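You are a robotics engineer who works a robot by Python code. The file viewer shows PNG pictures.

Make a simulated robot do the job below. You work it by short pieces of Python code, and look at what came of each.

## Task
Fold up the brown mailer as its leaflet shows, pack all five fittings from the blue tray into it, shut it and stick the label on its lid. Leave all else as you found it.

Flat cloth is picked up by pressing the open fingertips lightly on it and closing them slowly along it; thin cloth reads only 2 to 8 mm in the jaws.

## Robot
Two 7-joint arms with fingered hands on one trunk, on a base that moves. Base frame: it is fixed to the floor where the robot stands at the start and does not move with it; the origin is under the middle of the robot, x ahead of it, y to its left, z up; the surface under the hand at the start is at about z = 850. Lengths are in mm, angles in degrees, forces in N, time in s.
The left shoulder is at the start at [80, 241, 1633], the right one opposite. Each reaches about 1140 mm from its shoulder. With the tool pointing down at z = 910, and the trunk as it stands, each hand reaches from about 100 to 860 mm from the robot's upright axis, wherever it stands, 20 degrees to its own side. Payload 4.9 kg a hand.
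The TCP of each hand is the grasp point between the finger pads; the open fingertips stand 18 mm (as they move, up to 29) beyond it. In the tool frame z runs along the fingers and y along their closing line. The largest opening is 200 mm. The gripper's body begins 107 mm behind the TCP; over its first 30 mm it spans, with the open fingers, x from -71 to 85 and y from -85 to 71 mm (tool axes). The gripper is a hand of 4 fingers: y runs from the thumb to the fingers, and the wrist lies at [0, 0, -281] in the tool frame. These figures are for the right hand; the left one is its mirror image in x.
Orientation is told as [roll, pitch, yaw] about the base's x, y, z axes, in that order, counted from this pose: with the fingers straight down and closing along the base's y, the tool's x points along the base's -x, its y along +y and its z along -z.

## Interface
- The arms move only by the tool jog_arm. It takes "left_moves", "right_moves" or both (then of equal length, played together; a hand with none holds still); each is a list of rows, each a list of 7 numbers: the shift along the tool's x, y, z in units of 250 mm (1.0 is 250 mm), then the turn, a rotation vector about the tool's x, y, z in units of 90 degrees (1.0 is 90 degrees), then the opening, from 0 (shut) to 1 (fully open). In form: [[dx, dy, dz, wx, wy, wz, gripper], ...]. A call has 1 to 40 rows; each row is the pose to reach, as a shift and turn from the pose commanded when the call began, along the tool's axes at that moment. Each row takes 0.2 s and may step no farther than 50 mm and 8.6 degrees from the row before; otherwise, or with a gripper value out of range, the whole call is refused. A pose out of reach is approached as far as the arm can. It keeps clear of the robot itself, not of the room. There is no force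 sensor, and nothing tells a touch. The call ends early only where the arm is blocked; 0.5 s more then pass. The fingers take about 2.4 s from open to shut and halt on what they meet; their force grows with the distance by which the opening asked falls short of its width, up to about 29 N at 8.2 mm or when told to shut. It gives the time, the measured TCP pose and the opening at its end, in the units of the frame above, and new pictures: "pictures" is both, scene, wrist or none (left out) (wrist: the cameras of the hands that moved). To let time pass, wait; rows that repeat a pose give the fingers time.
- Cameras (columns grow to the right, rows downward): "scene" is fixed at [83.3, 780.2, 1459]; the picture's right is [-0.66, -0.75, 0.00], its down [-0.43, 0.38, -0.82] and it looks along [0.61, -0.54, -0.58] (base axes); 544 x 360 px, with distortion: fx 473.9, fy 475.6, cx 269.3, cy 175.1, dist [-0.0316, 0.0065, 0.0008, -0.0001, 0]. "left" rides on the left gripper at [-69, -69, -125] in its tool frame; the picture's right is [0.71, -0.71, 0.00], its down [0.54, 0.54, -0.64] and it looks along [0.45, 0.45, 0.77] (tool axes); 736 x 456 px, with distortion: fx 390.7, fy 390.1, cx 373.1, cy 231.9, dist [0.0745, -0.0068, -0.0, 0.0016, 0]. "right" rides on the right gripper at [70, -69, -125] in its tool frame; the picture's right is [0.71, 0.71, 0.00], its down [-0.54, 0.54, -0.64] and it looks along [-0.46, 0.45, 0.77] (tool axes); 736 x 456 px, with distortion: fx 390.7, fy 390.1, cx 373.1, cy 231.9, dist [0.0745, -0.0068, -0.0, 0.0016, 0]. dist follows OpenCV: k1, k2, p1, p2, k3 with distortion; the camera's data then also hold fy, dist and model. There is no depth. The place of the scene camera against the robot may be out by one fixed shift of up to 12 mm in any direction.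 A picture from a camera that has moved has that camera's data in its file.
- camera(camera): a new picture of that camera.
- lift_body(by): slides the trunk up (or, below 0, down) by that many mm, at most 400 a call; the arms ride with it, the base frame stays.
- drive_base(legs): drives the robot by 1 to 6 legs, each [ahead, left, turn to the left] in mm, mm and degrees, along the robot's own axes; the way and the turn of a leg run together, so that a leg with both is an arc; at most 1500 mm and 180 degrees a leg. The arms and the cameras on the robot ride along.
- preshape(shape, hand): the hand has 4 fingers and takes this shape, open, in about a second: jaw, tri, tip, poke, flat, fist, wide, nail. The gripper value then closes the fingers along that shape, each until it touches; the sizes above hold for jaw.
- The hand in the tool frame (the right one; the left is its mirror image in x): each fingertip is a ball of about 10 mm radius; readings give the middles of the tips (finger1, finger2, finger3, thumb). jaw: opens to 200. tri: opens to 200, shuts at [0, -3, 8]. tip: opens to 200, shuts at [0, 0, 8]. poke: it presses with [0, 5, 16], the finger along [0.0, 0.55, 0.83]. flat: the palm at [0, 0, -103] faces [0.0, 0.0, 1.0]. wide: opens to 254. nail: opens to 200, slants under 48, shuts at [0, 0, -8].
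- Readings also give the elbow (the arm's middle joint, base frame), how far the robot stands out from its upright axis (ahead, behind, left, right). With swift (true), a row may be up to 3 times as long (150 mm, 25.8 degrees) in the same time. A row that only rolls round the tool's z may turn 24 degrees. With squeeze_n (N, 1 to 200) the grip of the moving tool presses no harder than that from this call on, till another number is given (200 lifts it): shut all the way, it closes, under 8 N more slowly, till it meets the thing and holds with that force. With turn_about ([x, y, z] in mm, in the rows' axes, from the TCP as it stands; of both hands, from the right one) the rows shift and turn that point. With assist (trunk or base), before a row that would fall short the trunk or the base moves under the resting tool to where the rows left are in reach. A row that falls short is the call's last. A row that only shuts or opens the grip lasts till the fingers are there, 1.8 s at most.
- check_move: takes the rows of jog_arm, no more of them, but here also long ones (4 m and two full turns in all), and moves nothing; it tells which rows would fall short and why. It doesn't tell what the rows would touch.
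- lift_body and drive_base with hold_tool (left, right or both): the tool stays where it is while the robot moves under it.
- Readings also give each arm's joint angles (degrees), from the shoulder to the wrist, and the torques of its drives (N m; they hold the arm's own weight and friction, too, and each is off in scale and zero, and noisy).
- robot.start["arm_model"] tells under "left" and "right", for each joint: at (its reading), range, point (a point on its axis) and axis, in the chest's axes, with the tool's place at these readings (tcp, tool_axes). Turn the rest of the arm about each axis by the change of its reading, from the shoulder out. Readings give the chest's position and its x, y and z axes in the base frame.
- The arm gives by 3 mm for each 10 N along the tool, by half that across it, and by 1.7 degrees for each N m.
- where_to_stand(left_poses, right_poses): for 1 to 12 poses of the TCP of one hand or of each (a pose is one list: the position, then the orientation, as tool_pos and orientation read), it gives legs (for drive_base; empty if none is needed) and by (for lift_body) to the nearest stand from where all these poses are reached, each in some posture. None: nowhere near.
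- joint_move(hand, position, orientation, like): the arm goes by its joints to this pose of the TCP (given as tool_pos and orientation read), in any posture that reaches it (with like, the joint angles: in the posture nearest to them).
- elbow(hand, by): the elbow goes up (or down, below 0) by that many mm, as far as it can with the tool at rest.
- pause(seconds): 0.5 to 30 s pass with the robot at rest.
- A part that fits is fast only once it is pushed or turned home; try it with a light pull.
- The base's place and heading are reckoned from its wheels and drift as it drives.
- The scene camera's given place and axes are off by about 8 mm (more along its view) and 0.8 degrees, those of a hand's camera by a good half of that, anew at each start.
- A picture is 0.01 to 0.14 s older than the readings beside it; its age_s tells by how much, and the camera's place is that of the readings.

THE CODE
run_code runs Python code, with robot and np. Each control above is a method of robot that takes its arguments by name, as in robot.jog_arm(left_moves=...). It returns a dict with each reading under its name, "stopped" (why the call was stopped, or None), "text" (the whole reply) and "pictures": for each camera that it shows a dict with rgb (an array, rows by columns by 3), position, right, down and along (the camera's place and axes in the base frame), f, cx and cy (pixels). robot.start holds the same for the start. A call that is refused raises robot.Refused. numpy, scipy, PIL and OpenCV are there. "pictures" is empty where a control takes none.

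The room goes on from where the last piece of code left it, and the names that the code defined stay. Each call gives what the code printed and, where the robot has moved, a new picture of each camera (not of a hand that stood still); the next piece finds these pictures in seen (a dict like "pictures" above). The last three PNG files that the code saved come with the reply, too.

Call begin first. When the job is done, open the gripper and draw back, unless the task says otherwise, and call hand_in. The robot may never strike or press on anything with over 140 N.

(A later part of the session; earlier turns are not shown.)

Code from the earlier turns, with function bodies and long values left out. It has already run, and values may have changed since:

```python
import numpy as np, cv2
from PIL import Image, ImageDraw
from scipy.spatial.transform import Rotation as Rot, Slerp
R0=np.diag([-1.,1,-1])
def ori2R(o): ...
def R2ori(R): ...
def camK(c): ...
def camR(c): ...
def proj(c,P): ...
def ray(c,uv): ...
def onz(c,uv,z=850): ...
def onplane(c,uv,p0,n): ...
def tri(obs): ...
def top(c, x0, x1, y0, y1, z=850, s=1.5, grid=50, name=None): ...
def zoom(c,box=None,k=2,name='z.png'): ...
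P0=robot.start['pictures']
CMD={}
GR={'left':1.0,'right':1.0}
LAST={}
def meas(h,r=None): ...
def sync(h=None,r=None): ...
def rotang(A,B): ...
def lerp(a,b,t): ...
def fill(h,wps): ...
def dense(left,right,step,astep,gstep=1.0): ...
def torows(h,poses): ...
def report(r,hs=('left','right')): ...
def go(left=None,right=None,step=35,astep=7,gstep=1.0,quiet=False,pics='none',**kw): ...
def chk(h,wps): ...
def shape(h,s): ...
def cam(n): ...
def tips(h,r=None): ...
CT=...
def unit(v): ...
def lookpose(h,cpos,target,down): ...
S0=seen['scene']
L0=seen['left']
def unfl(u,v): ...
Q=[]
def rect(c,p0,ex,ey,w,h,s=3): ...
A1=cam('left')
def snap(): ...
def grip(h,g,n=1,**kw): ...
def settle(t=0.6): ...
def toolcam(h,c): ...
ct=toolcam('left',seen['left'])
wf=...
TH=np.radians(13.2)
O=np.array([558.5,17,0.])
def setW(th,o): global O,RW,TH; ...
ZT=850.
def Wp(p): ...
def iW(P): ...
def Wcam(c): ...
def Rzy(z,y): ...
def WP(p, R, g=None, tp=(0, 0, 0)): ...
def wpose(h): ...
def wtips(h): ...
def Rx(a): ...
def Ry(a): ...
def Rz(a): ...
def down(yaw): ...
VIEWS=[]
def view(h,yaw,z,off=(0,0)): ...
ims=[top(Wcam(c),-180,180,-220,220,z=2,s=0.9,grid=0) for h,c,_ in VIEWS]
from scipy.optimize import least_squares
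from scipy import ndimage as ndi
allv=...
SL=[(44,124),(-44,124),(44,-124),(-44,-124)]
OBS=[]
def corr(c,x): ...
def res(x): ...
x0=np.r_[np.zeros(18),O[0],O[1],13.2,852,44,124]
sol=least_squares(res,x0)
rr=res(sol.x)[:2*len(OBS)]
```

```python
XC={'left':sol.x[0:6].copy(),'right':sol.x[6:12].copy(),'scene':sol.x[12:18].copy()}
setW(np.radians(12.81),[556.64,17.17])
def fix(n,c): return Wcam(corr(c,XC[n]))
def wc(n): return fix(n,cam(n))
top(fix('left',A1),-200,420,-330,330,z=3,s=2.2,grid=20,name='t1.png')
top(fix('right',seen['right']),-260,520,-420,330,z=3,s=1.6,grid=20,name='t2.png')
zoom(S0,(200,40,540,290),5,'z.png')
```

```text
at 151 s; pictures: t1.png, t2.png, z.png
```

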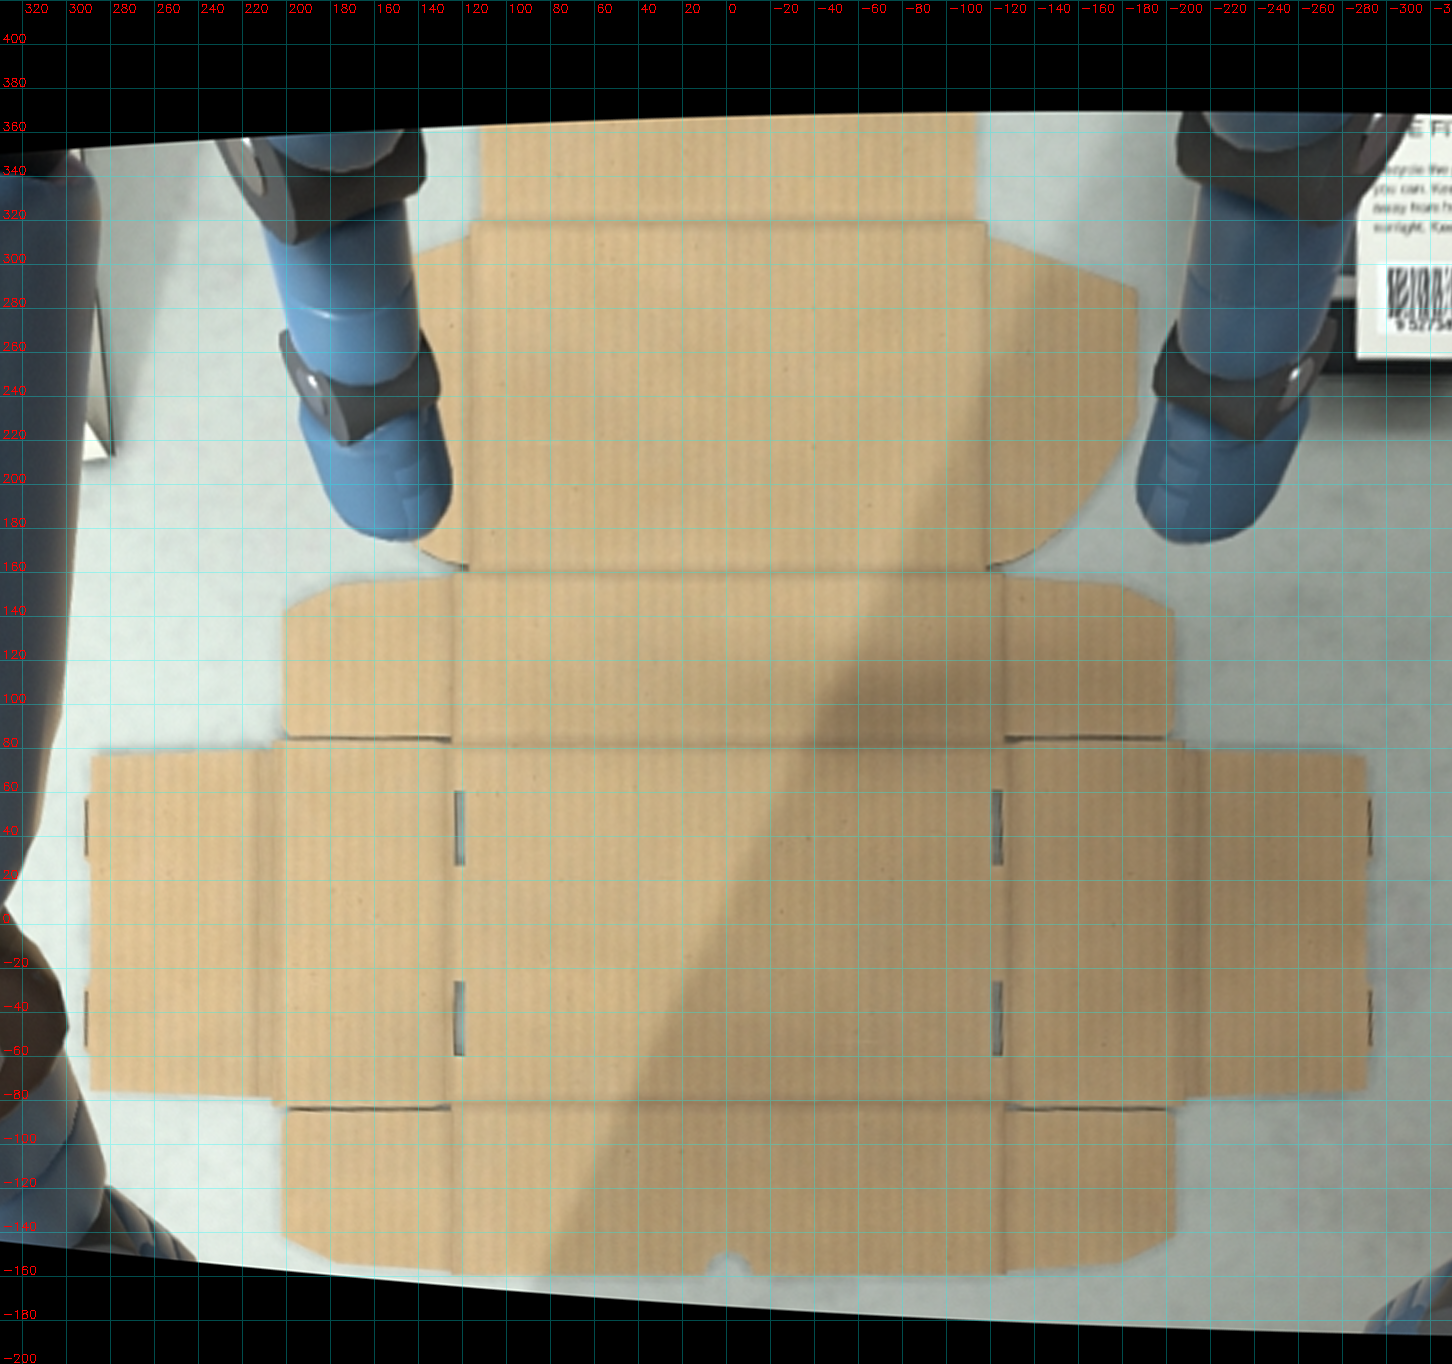

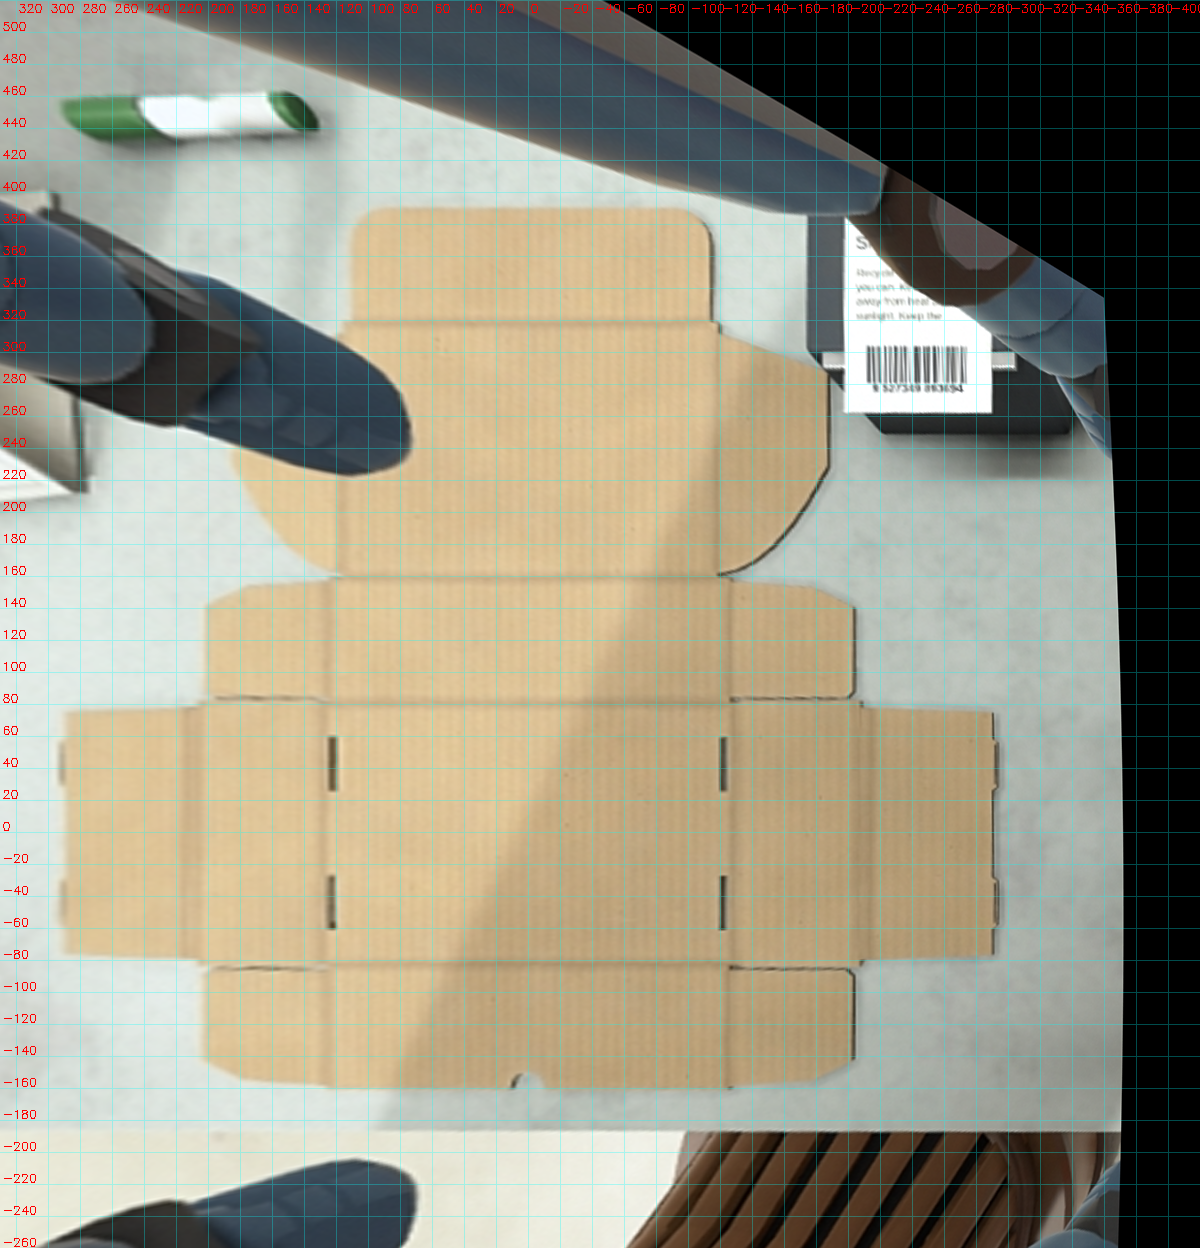

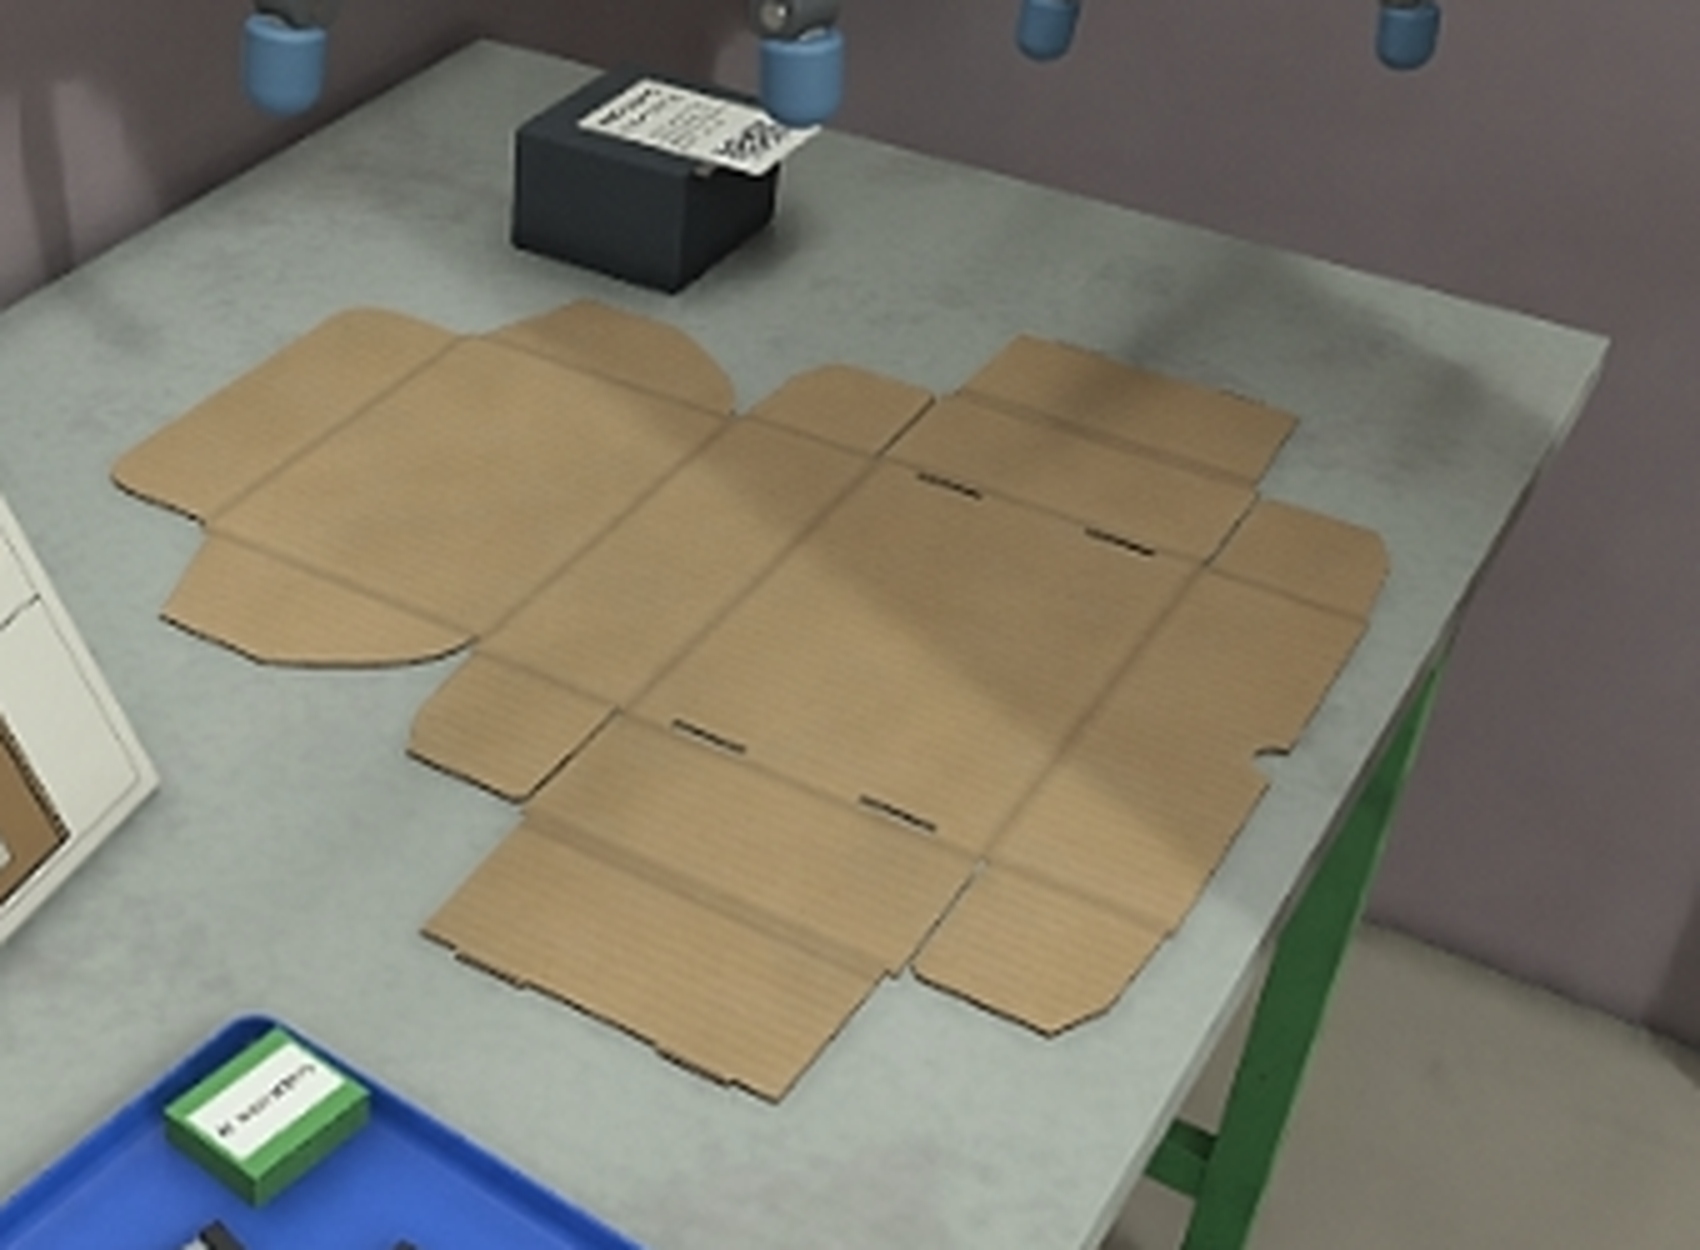

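```python
pp=[((43.15,122),(709,735)),((-43.15,122),(897,813)),((43.15,-122),(949,486)),((-43.15,-122),(1120,541)),
((76,290),(421,931)),((-76,290),(779,1098)),((76,-290),(1021,335)),((-76,-290),(1300,418)),((289,187),(162,615)),((289,-187),(582,298)),
((161,117.5),(478,636)),((161,-117.5),(735,413)),((-155,180),(1108,1004)),((-142,202.5),(1052,1031)),((142,202.5),(408,749)),((84,125.5),(617,709)),((-84,-125.5),(1205,565)),((319,113),(204,520))]
PW=Wp([[a[0],a[1],3] for a,_ in pp]); UV=np.array([[200+(b[0]+.5)/5-.5,40+(b[1]+.5)/5-.5] for _,b in pp])
f=lambda x:np.r_[(proj(corr(S0,x),PW)-UV).ravel()/0.5,x/[10,10,14,.8,.8,.8]]
s2=least_squares(f,np.zeros(6)); print(s2.x,np.abs(f(s2.x)[:-6]).max()/2); XC['scene']=s2.x
model=r'''
def T4(R=np.eye(3),p=(0,0,0)):
    T=np.eye(4);T[:3,:3]=R;T[:3,3]=p;return T
def ap(T,P): return np.asarray(P,float)@T[:3,:3].T+T[:3,3]
ANG=dict(F=0,B=0,eFL=0,eFR=0,eBL=0,eBR=0,L=0,L1=0,L2=0,R=0,R1=0,R2=0,lid=0,tuck=0,wL=0,wR=0)
BOX=[0.,0.,0.]
# each panel frame: x outward from its hinge, y along hinge, z = inside face normal
def hinge(Tp,p,yaw,a): return Tp@T4(Rz(yaw)@Ry(-a),(p[0],p[1],0))
def frames(A=None,box=None):
    a=dict(ANG); a.update(A or {}); box=BOX if box is None else box
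    T={'floor':T4(Rz(box[2]),(box[0],box[1],1.5))}
    T['F']=hinge(T['floor'],(-81,0),180,a['F']); T['B']=hinge(T['floor'],(81,0),0,a['B'])
    T['eFL']=hinge(T['F'],(0,-125.5),-90,a['eFL']); T['eFR']=hinge(T['F'],(0,125.5),90,a['eFR'])
    T['eBL']=hinge(T['B'],(0,125.5),90,a['eBL']); T['eBR']=hinge(T['B'],(0,-125.5),-90,a['eBR'])
    for k,s in(('L',1),('R',-1)):
        T[k]=hinge(T['floor'],(0,128*s),90*s,a[k]); T[k+'1']=hinge(T[k],(78.5,0),0,a[k+'1']); T[k+'2']=hinge(T[k+'1'],(7,0),0,a[k+'2'])
    T['lid']=hinge(T['B'],(79,0),0,a['lid']); T['tuck']=hinge(T['lid'],(159,0),0,a['tuck'])
    T['wL']=hinge(T['lid'],(0,117.5),90,a['wL']); T['wR']=hinge(T['lid'],(0,-117.5),-90,a['wR'])
    return T
def _r(l,w): return [(0,-w),(l,-w),(l,w),(0,w)]
_ear=[(0,3.5),(77,3.5),(77,61),(54,74),(0,77)]
_wing=[(0,2),(12,5),(25,12),(42,27),(58,48),(69.5,68),(69.5,129),(0,153)]
_neg=lambda P:[(x,-y) for x,y in P]
_in=[(0,-79),(76.5,-76),(76.5,76),(0,79)]
POLY={'floor':[(-81,-128),(81,-128),(81,128),(-81,128)],'F':_r(78.5,125.5),'B':_r(79,125.5),'eFL':_ear,'eFR':_neg(_ear),'eBL':_neg(_ear),'eBR':_ear,
'L':_r(78.5,83),'R':_r(78.5,83),'L1':_r(7,79),'R1':_r(7,79),'L2':_in,'R2':_in,'lid':_r(159,117.5),
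'tuck':[(0,-113),(55,-113),(66,-108),(71,-97),(71,97),(66,108),(55,113),(0,113)],'wL':_neg(_wing),'wR':_wing}
def polys(A=None,box=None):
    T=frames(A,box); return {k:ap(T[k],np.c_[np.array(POLY[k],float),np.zeros(len(POLY[k]))]) for k in POLY}
def drawl(im,c,P,k,col,off=(0,0),closed=True):
    P=np.array(P,float)
    if closed:P=np.r_[P,P[:1]]
    for a,b in zip(P[:-1],P[1:]):
        uv=(proj(c,a+np.linspace(0,1,8)[:,None]*(b-a))-off+.5)*k-.5
        for q,r in zip(uv[:-1],uv[1:]):
            if np.isfinite(q).all() and np.isfinite(r).all() and abs(q).max()<9000: cv2.line(im,tuple(int(x) for x in q*8),tuple(int(x) for x in r*8),col,1,cv2.LINE_AA,3)
def overlay(c,name,A=None,box=None,k=2,crop=None,keys=None):
    im=Image.fromarray(c['rgb']); off=(0,0)
    if crop: im=im.crop(crop); off=crop[:2]
    im=np.array(im.resize((int(im.width*k),int(im.height*k)),Image.LANCZOS))
    for n,P in polys(A,box).items():
        if keys is None or n in keys: drawl(im,c,P,k,(255,0,0),np.array(off))
    if name: Image.fromarray(im).save(name)
    return im
'''
open('model.py','w').write(model); exec(model)
overlay(fix('scene',S0),'o.png',k=4,crop=(200,40,540,290))
sc=fix('scene',S0); rc=fix('right',seen['right'])
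print(sc['position'])
print('dispenser bottom',onz(sc,[(200+515/5,40+245/5),(200+673/5,40+293/5),(200+773/5,40+215/5)],0))
print('table',onz(sc,[(200+483/5,40+38/5),(200+1608/5,40+340/5)],0))
print('leaf',iW(Q))
```

```text
[ 0.31 -5.19 -4.02 -1.1   0.1   0.31] 1.0198516697981859
[-292.8   849.03  615.56]
dispenser bottom [[ 356.96 -224.1     0.  ]
 [ 252.91 -224.62    0.  ]
 [ 253.29 -346.38    0.  ]]
table [[ 544.71 -480.35    0.  ]
 [-189.04 -474.11    0.  ]]
leaf [[372.27 289.49 268.03]
 [207.14 282.19  17.03]
 [159.07 693.75  15.05]]
at 151 s; pictures: o.png
```

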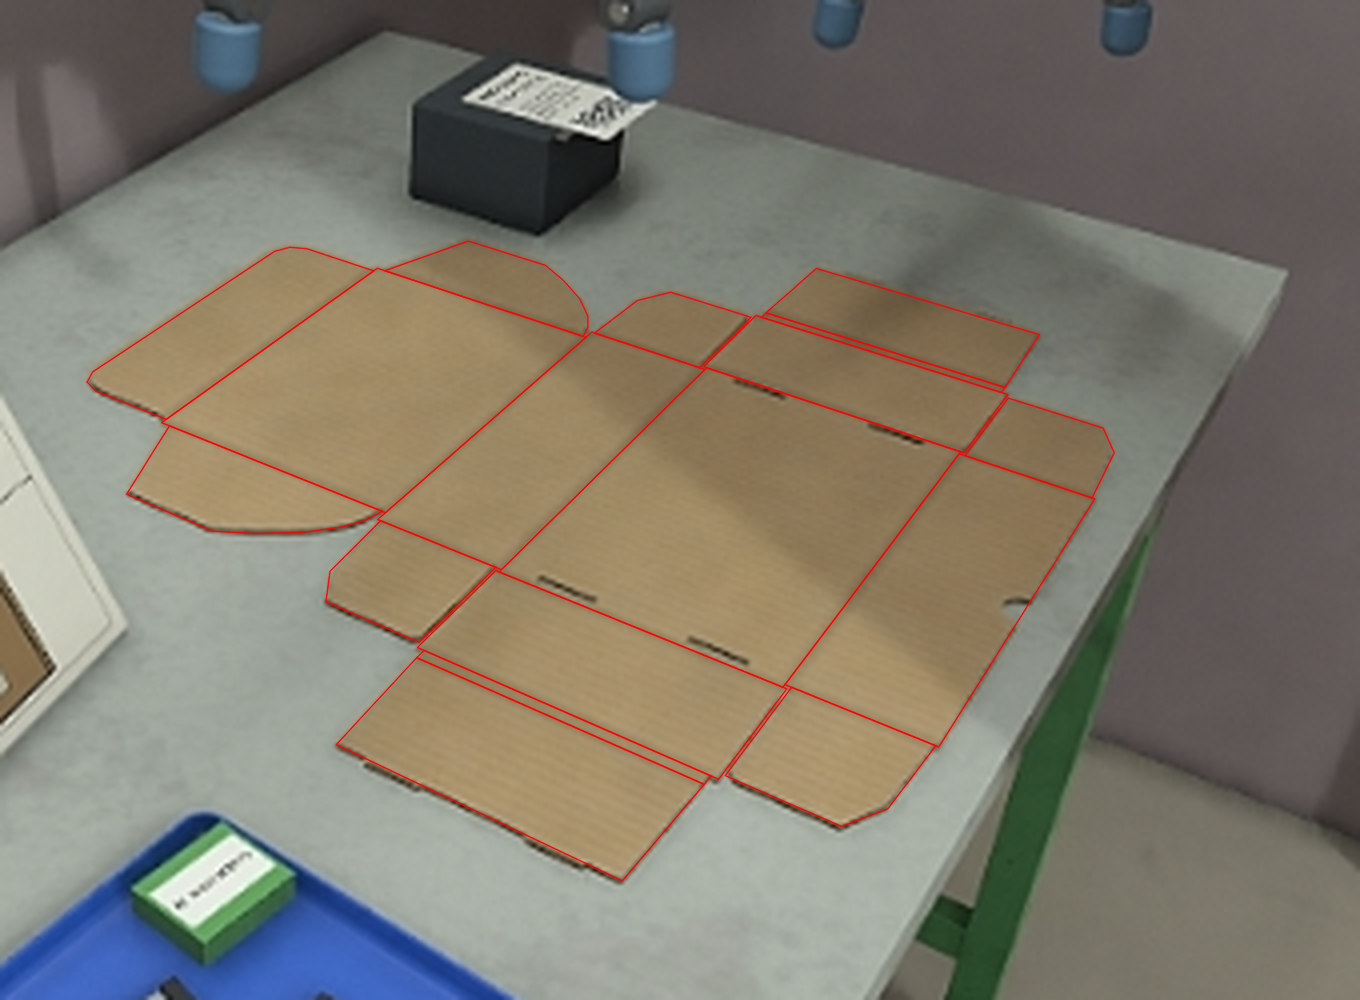

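```python
hm=r'''
SH={'left':'jaw','right':'jaw'}
def shape(h,s,g=None):
    r=robot.preshape(shape=s,hand=h); LAST['r']=r; GR[h]=1.0; SH[h]=s
    if r['stopped']: print(r['stopped'])
    if g is not None: grip(h,g)
    return settle(1.0)
def fchain(r,z,sl):
    d=np.array([r+30*np.sin(np.radians(sl)),z-30*np.cos(np.radians(sl))]); b=np.array([59,-110.]); v=d-b; L=min(np.linalg.norm(v),100.9)
    a=np.arccos((60**2+L*L-41**2)/(2*60*L)); t=np.arctan2(v[0],v[1])+a
    return np.array([b,b+60*np.array([np.sin(t),np.cos(t)]),d,[r,z]])
def fingers(s,g):
    r=10+100*g; jaw=fchain(r,8,np.interp(r,[10,30,110],[38,30,0])); out=fchain(146,-13,-35)
    if s in('jaw','tri'): return [jaw]*4
    if s=='wide': r=10+127*g; return [fchain(r,np.interp(r,[10,110,137],[8,8,-9]),np.interp(r,[10,30,110,137],[38,30,0,-20]))]*4
    if s=='tip': return [out,jaw,out,jaw]
    if s=='nail':
        k=np.clip((0.36-g)/0.12,0,1); n=fchain(r,8-16*k,np.interp(r,[10,30,110],[38,30,0])*(1-k)+63*k); return [out,n,out,n]
    if s=='poke': c=fchain(32,-35,95); return [c,c,c,fchain(-4,6,34)]
    if s=='fist': return [fchain(5,-8,60)]*4
    if s=='flat': c=fchain(33,18,20); return [c,c,c,fchain(-27,-10,50)]
def handpts(h,s,g):
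    sx=1 if h=='right' else -1; P=[];tag=[]
    for i,(ch,d) in enumerate(zip(fingers(s,g),[(sx,0),(0,1),(-sx,0),(0,-1)])):
        for j in range(3):
            for t in np.linspace(0,1,7)[1:]:
                q=ch[j]+(ch[j+1]-ch[j])*t; P.append([d[0]*q[0],d[1]*q[0],q[1],10.5 if j<2 else 10]); tag.append('f%d.%d'%(i+1,j))
    for z,rr in((-125,52),(-150,45),(-190,22),(-230,25),(-281,30)):
        for a in np.radians(np.arange(0,360,30)): P.append([rr*np.cos(a),rr*np.sin(a),z,20]); tag.append('body')
    P.append([0,0,-125,21]);tag.append('palm')
    for q in([sx*69,-69,-132,22],[sx*58,-58,-170,18]): P.append(q);tag.append('cam')
    return np.array(P),tag
def handW(h,pose,s=None,g=None):
    g=g if g is not None else (pose[2] if len(pose)>2 and pose[2] is not None else GR[h])
    P,tag=handpts(h,s or SH[h],g); return iW(pose[0]+P[:,:3]@pose[1].T),P[:,3],tag
def hh(pl,pr,sl=None,sr=None):
    a,ra,ta=handW('left',pl,sl); b,rb,tb=handW('right',pr,sr)
    D=np.linalg.norm(a[:,None]-b[None],axis=2)-ra[:,None]-rb[None]; i,j=np.unravel_index(D.argmin(),D.shape); return round(D.min()),ta[i],tb[j]
def pdist(q,poly):
    poly=np.array(poly,float); a=poly; b=np.roll(poly,-1,0); e=b-a
    w=q[:,None,:2]-a[None]; t=np.clip((w*e).sum(2)/(e*e).sum(1),0,1); d=np.linalg.norm(w-t[...,None]*e,axis=2).min(1)
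    cr=e[None,:,0]*w[...,1]-e[None,:,1]*w[...,0]; ins=(cr>=0).all(1)|(cr<=0).all(1)
    return np.hypot(np.where(ins,0,d),q[:,2])
def hb(h,pose,A=None,s=None,lim=12,box=None):
    P,r,tag=handW(h,pose,s); T=frames(A,box); out=[]
    for k in POLY:
        d=pdist(ap(np.linalg.inv(T[k]),P),POLY[k])-r-1.3
        best={}
        for i in np.nonzero(d<lim)[0]:
            f=tag[i][:2]
            if f not in best or d[i]<best[f][0]: best[f]=(d[i],tag[i])
        out+=['%s:%s %d'%(k,t,round(dd)) for dd,t in best.values()]
    z=P[:,2]-r
    if z.min()<lim: out.append('table:%s %d'%(tag[z.argmin()],round(z.min())))
    D=np.linalg.norm(np.maximum(np.maximum(np.array([220,-347,0])-P,P-np.array([358,-224,85])),0),axis=1)-r
    if D.min()<30: out.append('DISP:%s %d'%(tag[D.argmin()],D.min()))
    D=np.linalg.norm(np.maximum(np.maximum(np.array([170,282,0])-P,P-np.array([420,700,275])),0),axis=1)-r
    if D.min()<20: out.append('LEAF?:%s %d'%(tag[D.argmin()],D.min()))
    return out
def wrep(h):
    p,R=meas(h); print(h,'meas',iW(p).round(1),'cmd',iW(CMD[h][0]).round(1),'%.1fdeg'%rotang(R,CMD[h][1]),'w',LAST['r'][h+'_gripper_width'],'tips',wtips(h).round(1).tolist())
'''
open('hm.py','w').write(hm); exec(hm)
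shape('right','jaw',0.2)
go(right=[WP([10,-85,120],down(45)),WP([10,-85,30],down(45))])
for z in (26,24,22,21,20,19,18,17):
    go(right=[WP([10,-85,z],down(45))],quiet=True); r=settle(0.5); print(z,iW(meas('right')[0]).round(1),wtips('right')[:,2].round(1),r['right_joint torques'])
```

```text
right pos [583.9 -61.9 880.1] ori [-0.1  0.1 57.9] w 38.4 err [-1.3  1.6  0.1] 0.2deg q [  32   50 -110   81   50  -69  -84]
26 [  8.3 -85.3  27.8] [19.7 20.1 19.6 19.6] [1.28, 21.75, 10.45, 5.87, 0.18, -0.02, 0.04]
24 [  9.6 -84.7  25.2] [17.1 17.5 17.  17. ] [1.69, 20.81, 10.28, 5.17, 0.14, 0.09, 0.05]
22 [  8.6 -84.2  23.3] [15.2 15.6 15.1 15.1] [1.46, 22.31, 9.77, 6.34, 0.16, 0.05, 0.05]
21 [ 10.  -84.6  22.7] [14.6 15.  14.5 15. ] [1.81, 21.56, 8.92, 4.64, 0.21, -0.08, 0.03]
20 [ 10.1 -84.2  22.7] [14.8 15.4 14.5 15. ] [1.5, 21.46, 9.43, 5.32, -0.02, 0.22, 0.1]
19 [ 10.  -84.3  22.5] [13.6 14.8 14.3 15.6] [1.37, 20.27, 8.97, 4.57, 0.16, -0.05, -0.07]
18 [ 10.2 -84.3  21.7] [14.2 14.  13.3 13.7] [1.03, 19.47, 8.39, 4.33, 0.26, 0.34, -0.03]
17 [ 10.2 -84.4  22. ] [14.4 14.4 13.7 13.9] [0.74, 19.07, 6.7, 3.19, 0.05, 0.21, 0.06]
at 169 s; pictures: scene, right
```

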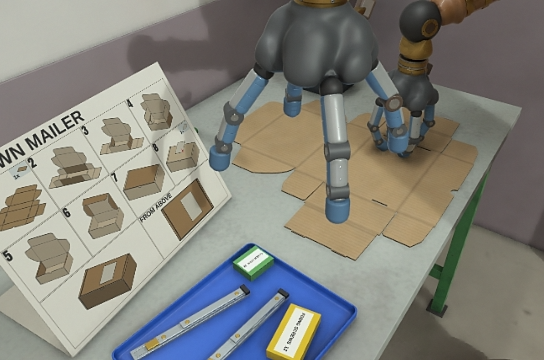

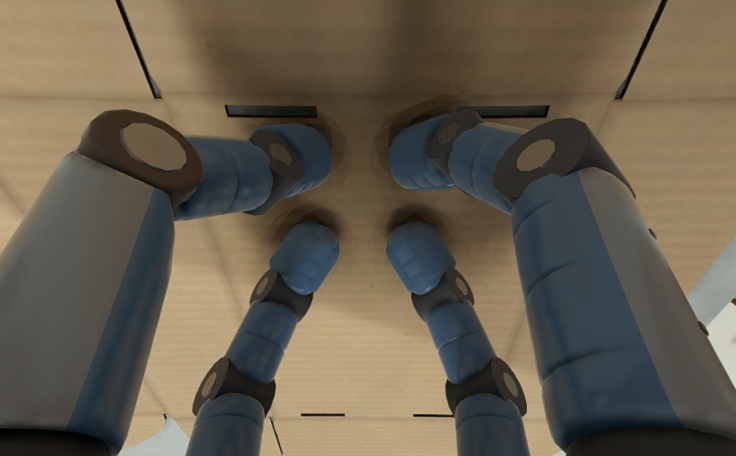

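```python
go(right=[WP([10,-85,16],down(45))],quiet=True)
go(left=[WP([-120,200,200],down(-90))])
shape('left','nail',0.2)
THN=(0,-30,-8)
Rn=Ry(-5)@down(-90); print(Rn[:,1])
ps=WP([-177,85,12],Rn,0.2,THN); print(hh(ps,CMD['right']),hb('left',ps))
go(left=[WP([-177,85,80],Rn,0.2,THN),WP([-177,85,24],Rn,0.2,THN)])
for z in (20,17,15,14,13,12,11,10,9):
    go(left=[WP([-177,85,z],Rn,0.2,THN)],quiet=True); r=settle(0.5); print(z,(iW(meas('left')[0])-iW(CMD['left'][0])).round(1),wtips('left')[:,2].round(1),wtips('left')[3],r['left_joint torques'])
```

```text
left pos [ 394.2  186.  1050.3] ori [  0.1   0.2 -77.1] w 199.2 err [-1.1  0.4  0.3] 0.2deg q [-87  60 127 130 -44 -86 -42]
[1.   0.   0.09]
(91, 'f1.1', 'f2.0') ['F:f1.2 7', 'F:f2.2 4', 'F:f4.2 9', 'table:f4.2 2']
left pos [393.5  68.  866.2] ori [  4.9   0.1 -77. ] w 40.6 err [-1.5  0.4 -2.4] 0.2deg q [-95  58 138 104 -38 -57 -25]
20 [-0.8 -0.5 -1.7] [23.  23.3 27.4 18.5] [-177.21   84.18   18.5 ] [-0.68, 18.95, -6.91, 8.13, 0.18, -0.03, 0.09]
17 [-0.2 -0.4  0.2] [21.9 22.2 26.3 17.3] [-176.66   84.31   17.35] [-1.9, 19.68, -7.6, 8.62, 0.21, 0.34, 0.0]
15 [ 0.9  0.2 -0.5] [19.2 19.5 23.6 14.6] [-175.51   84.87   14.65] [-1.53, 18.15, -6.9, 7.51, 0.27, 0.2, -0.1]
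14 [-0.2  0.8  0.4] [19.1 19.4 23.5 14.5] [-176.61   85.43   14.55] [-1.73, 18.57, -7.34, 8.2, 0.22, 0.1, 0.02]
13 [0.1 0.9 0.2] [17.9 18.2 22.3 13.3] [-176.37   85.58   13.35] [-1.5, 19.61, -7.89, 8.05, 0.32, 0.07, -0.08]
12 [0.1 0.9 1.2] [17.9 18.2 22.3 13.3] [-176.37   85.58   13.35] [-1.93, 18.86, -7.59, 8.03, 0.25, 0.15, 0.05]
11 [-0.6 -0.3  0.2] [15.9 16.2 20.3 11.3] [-177.05   84.4    11.35] [-2.6, 19.27, -8.64, 8.01, 0.34, 0.14, -0.09]
10 [ 0.1 -0.3  0.7] [15.4 15.7 19.8 10.8] [-176.35   84.34   10.85] [-1.75, 19.5, -7.24, 7.43, 0.26, 0.07, -0.1]
9 [-0.8  0.1 -0.4] [13.3 13.5 17.7  8.3] [-176.51   84.67    8.32] [-1.88, 18.0, -7.67, 8.03, 0.05, 0.04, 0.0]
at 189 s; pictures: scene, left
```

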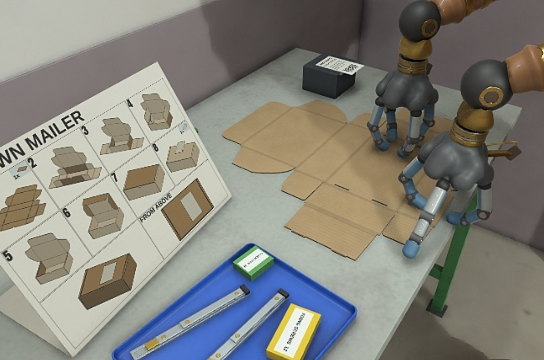

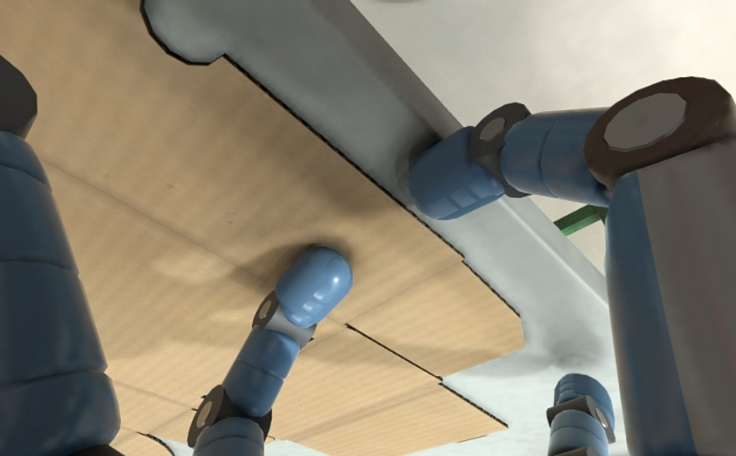

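```python
Rn=Ry(-10)@down(-90)
go(left=[WP([-173,85,12],Rn,0.2,THN)],quiet=True)
for z in (11,10,9,8,7,6):
    go(left=[WP([-173,85,z],Rn,0.2,THN)],quiet=True); r=settle(0.5); print(z,(iW(meas('left')[0])-iW(CMD['left'][0])).round(1),wtips('left')[:,2].round(1),wtips('left')[3],r['left_fingertips'][3],r['left_joint torques'])
```

```text
11 [-1.5 -0.2 -0.5] [18.3 20.5 21.7 11. ] [-173.61   84.35   10.97] [-0.2, -29.1, -8.3] [-2.4, 19.54, -7.98, 7.84, 0.4, 0.16, -0.18]
10 [-1.5  0.4 -0.5] [17.3 19.5 20.7 10. ] [-173.67   84.98    9.97] [-0.2, -29.1, -8.3] [-1.93, 19.33, -8.31, 8.84, 0.37, 0.24, 0.03]
9 [-1.3  0.4 -0. ] [16.8 18.9 20.2  9.5] [-173.45   85.03    9.53] [-0.2, -29.1, -8.3] [-0.87, 17.97, -7.49, 7.45, 0.4, 0.21, 0.01]
8 [-1.8  0.1  0.2] [16.  18.1 19.4  8.1] [-174.12   85.13    8.08] [0.2, -29.4, -7.7] [-1.88, 18.15, -6.76, 6.93, 0.19, 0.06, -0.15]
7 [-1.5  0.1  1.5] [16.3 18.3 19.7  8.5] [-173.82   85.06    8.54] [0.2, -29.4, -7.7] [-1.85, 16.95, -5.3, 7.02, 0.38, 0.37, -0.03]
6 [-1.6  0.1  2.2] [16.  18.  19.4  8.2] [-173.92   85.09    8.19] [0.2, -29.4, -7.7] [-2.33, 17.65, -5.05, 7.35, 0.02, 0.06, 0.0]
at 197 s; pictures: scene, left
```

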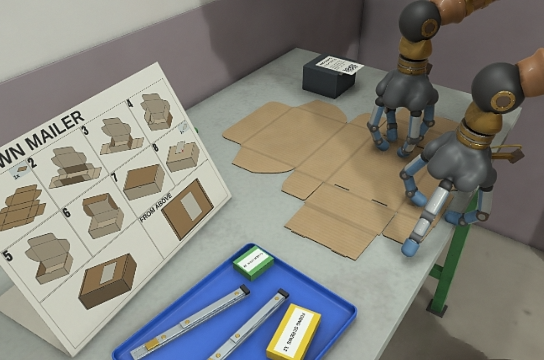

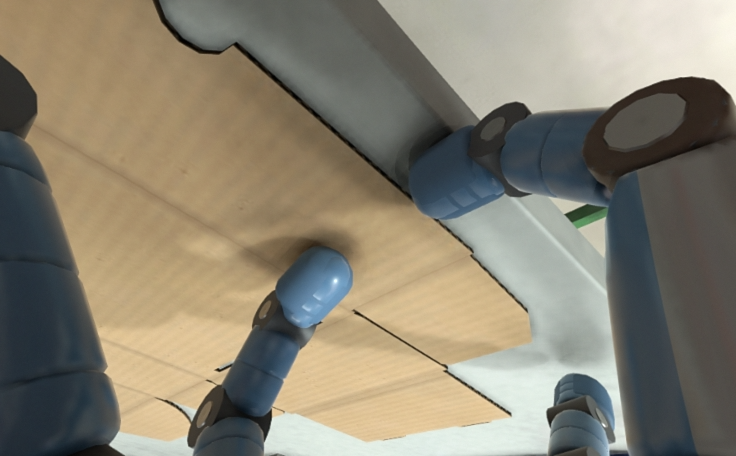

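```python
ims=[]
for u in (-170,-167,-164,-161,-158,-155):
    go(left=[WP([u,85,7],Rn,0.2,THN)],quiet=True); r=settle(0.5); print(u,(iW(meas('left')[0])-iW(CMD['left'][0])).round(1),wtips('left')[3],r['left_fingertips'][3],r['left_joint torques'])
    ims.append(cam('left')['rgb'][:,100:700])
Image.fromarray(np.vstack([np.hstack(ims[:3]),np.hstack(ims[3:])])).save('v.png')
```

```text
-170 [-1.6  0.2  1.7] [-172.37   84.97    7.29] [-0.1, -31.1, -6.4] [-1.7, 16.5, -7.27, 8.18, 0.49, 0.88, 0.06]
-167 [-2.6  0.4  1.9] [-169.8    84.64    9.46] [-0.6, -30.2, -8.3] [-1.85, 17.14, -7.06, 7.03, 0.57, 0.9, 0.07]
-164 [-1.6  0.2  2.2] [-165.84   84.34    9.76] [-0.6, -30.2, -8.3] [-1.54, 17.76, -6.77, 7.0, 0.68, 0.8, -0.07]
-161 [-4.3 -0.1  2.8] [-166.1    84.97    9.31] [0.2, -31.0, -7.2] [-0.72, 15.15, -8.9, 6.32, 1.28, 1.83, 0.09]
-158 [-4.2  0.7  2.4] [-162.16   85.32    9.5 ] [-0.2, -30.0, -7.7] [-1.17, 17.12, -8.32, 7.52, 1.29, 1.82, 0.0]
-155 [-3.4  1.8  1.6] [-158.33   86.34    8.65] [-0.2, -30.0, -7.7] [-1.13, 16.84, -9.2, 6.21, 1.37, 1.66, 0.02]
at 204 s; pictures: scene, left, v.png
```

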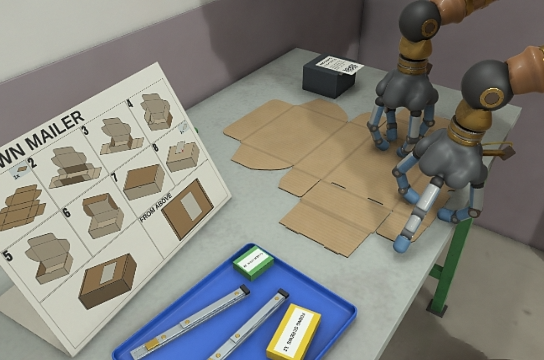

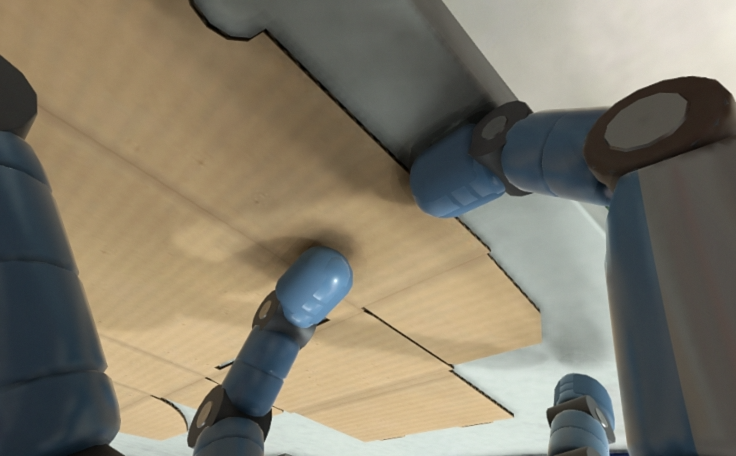

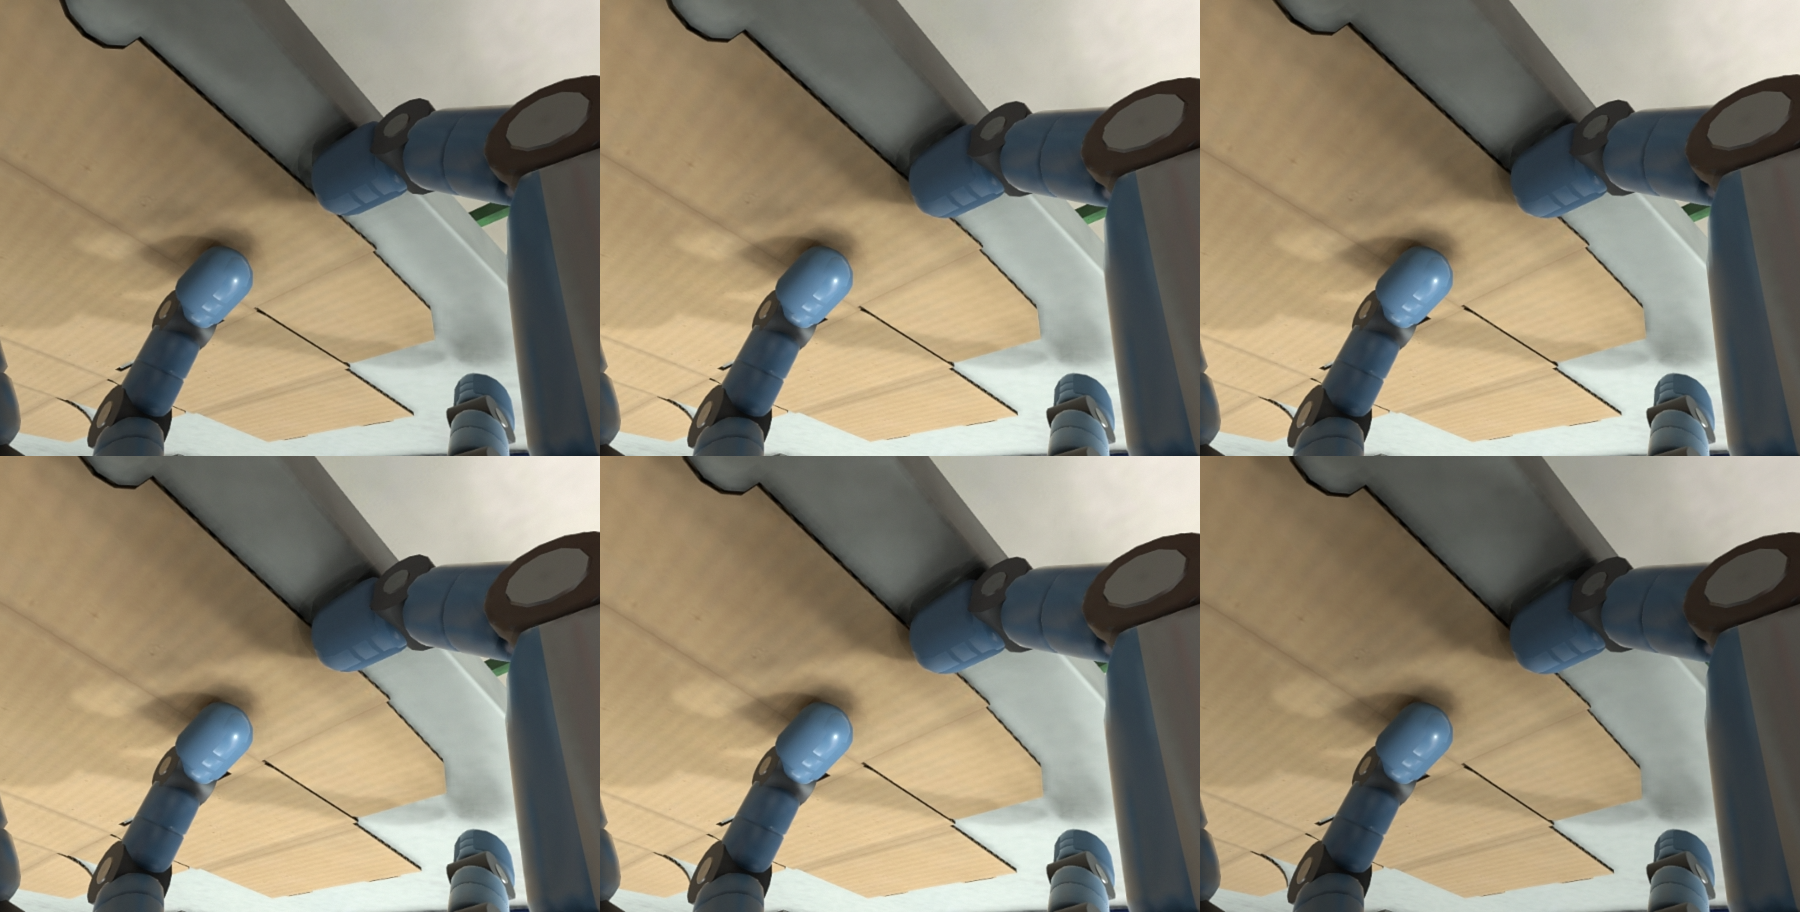

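```python
ims=[]
for u,z in ((-155,10),(-155,13),(-155,16),(-154,20)):
    go(left=[WP([u,85,z],Rn,0.2,THN)],quiet=True); r=settle(0.5); print(u,(iW(meas('left')[0])-iW(CMD['left'][0])).round(1),wtips('left')[3],r['left_fingertips'][3],r['left_joint torques'])
    ims.append(cam('left')['rgb'][:,100:700])
Image.fromarray(np.vstack([np.hstack(ims[:2]),np.hstack(ims[2:])])).save('v.png')
```

```text
-155 [-4.1 -0.4  0.3] [-158.74   85.75    9.53] [1.3, -29.8, -7.0] [-1.34, 17.86, -8.7, 7.58, 1.25, 1.3, 0.0]
-155 [-2.4  2.5 -0.7] [-157.37   86.7    12.13] [-0.7, -30.0, -7.7] [-2.02, 17.61, -9.54, 9.08, 0.83, 0.99, -0.07]
-155 [-1.   1.3  0.2] [-155.48   86.04   16.3 ] [-0.1, -29.5, -8.1] [-1.67, 19.11, -7.64, 8.79, 0.34, 0.34, -0.02]
-154 [-1.5 -0.2 -1.1] [-155.01   84.5    19.  ] [-0.1, -29.5, -8.1] [-1.95, 17.45, -7.61, 9.02, 0.36, 0.27, -0.07]
at 209 s; pictures: scene, left, v.png
```

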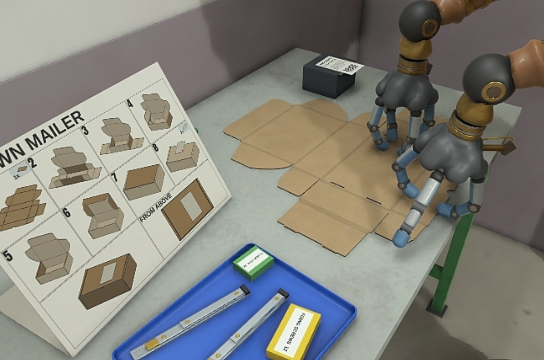

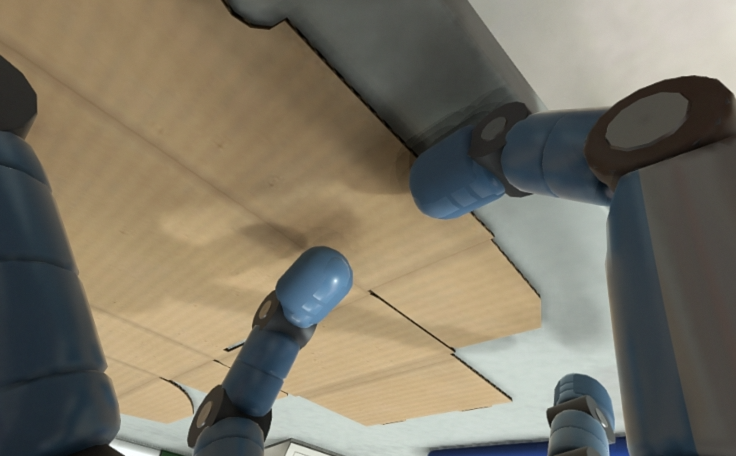

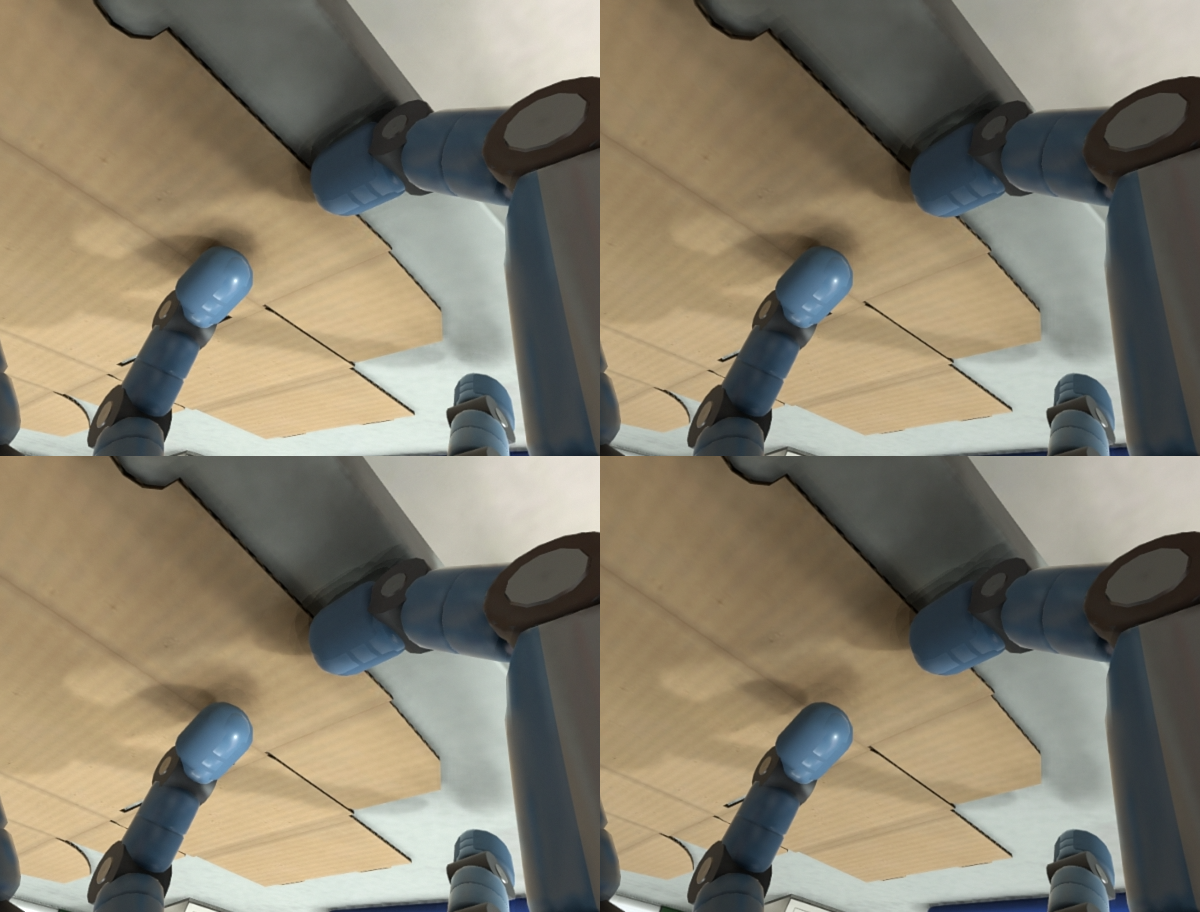

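```python
go(left=[WP([-165,85,80],Rn,0.2,THN),WP([0,260,120],down(0))])
c=wc('left'); c2=wc('scene')
top(c,-200,250,50,500,z=2.5,s=2.2,grid=20,name='t1.png')
top(c2,-200,420,-330,480,z=2.5,s=1.6,grid=20,name='t2.png')
```

```text
left pos [496.8 269.7 970.1] ori [ 0.1 -0.2 12.9] w 41.1 err [-2.2 -1.   0.1] 0.2deg q [-47  75 133 110 -57 -57  24]
at 213 s; pictures: scene, left, t1.png, t2.png
```

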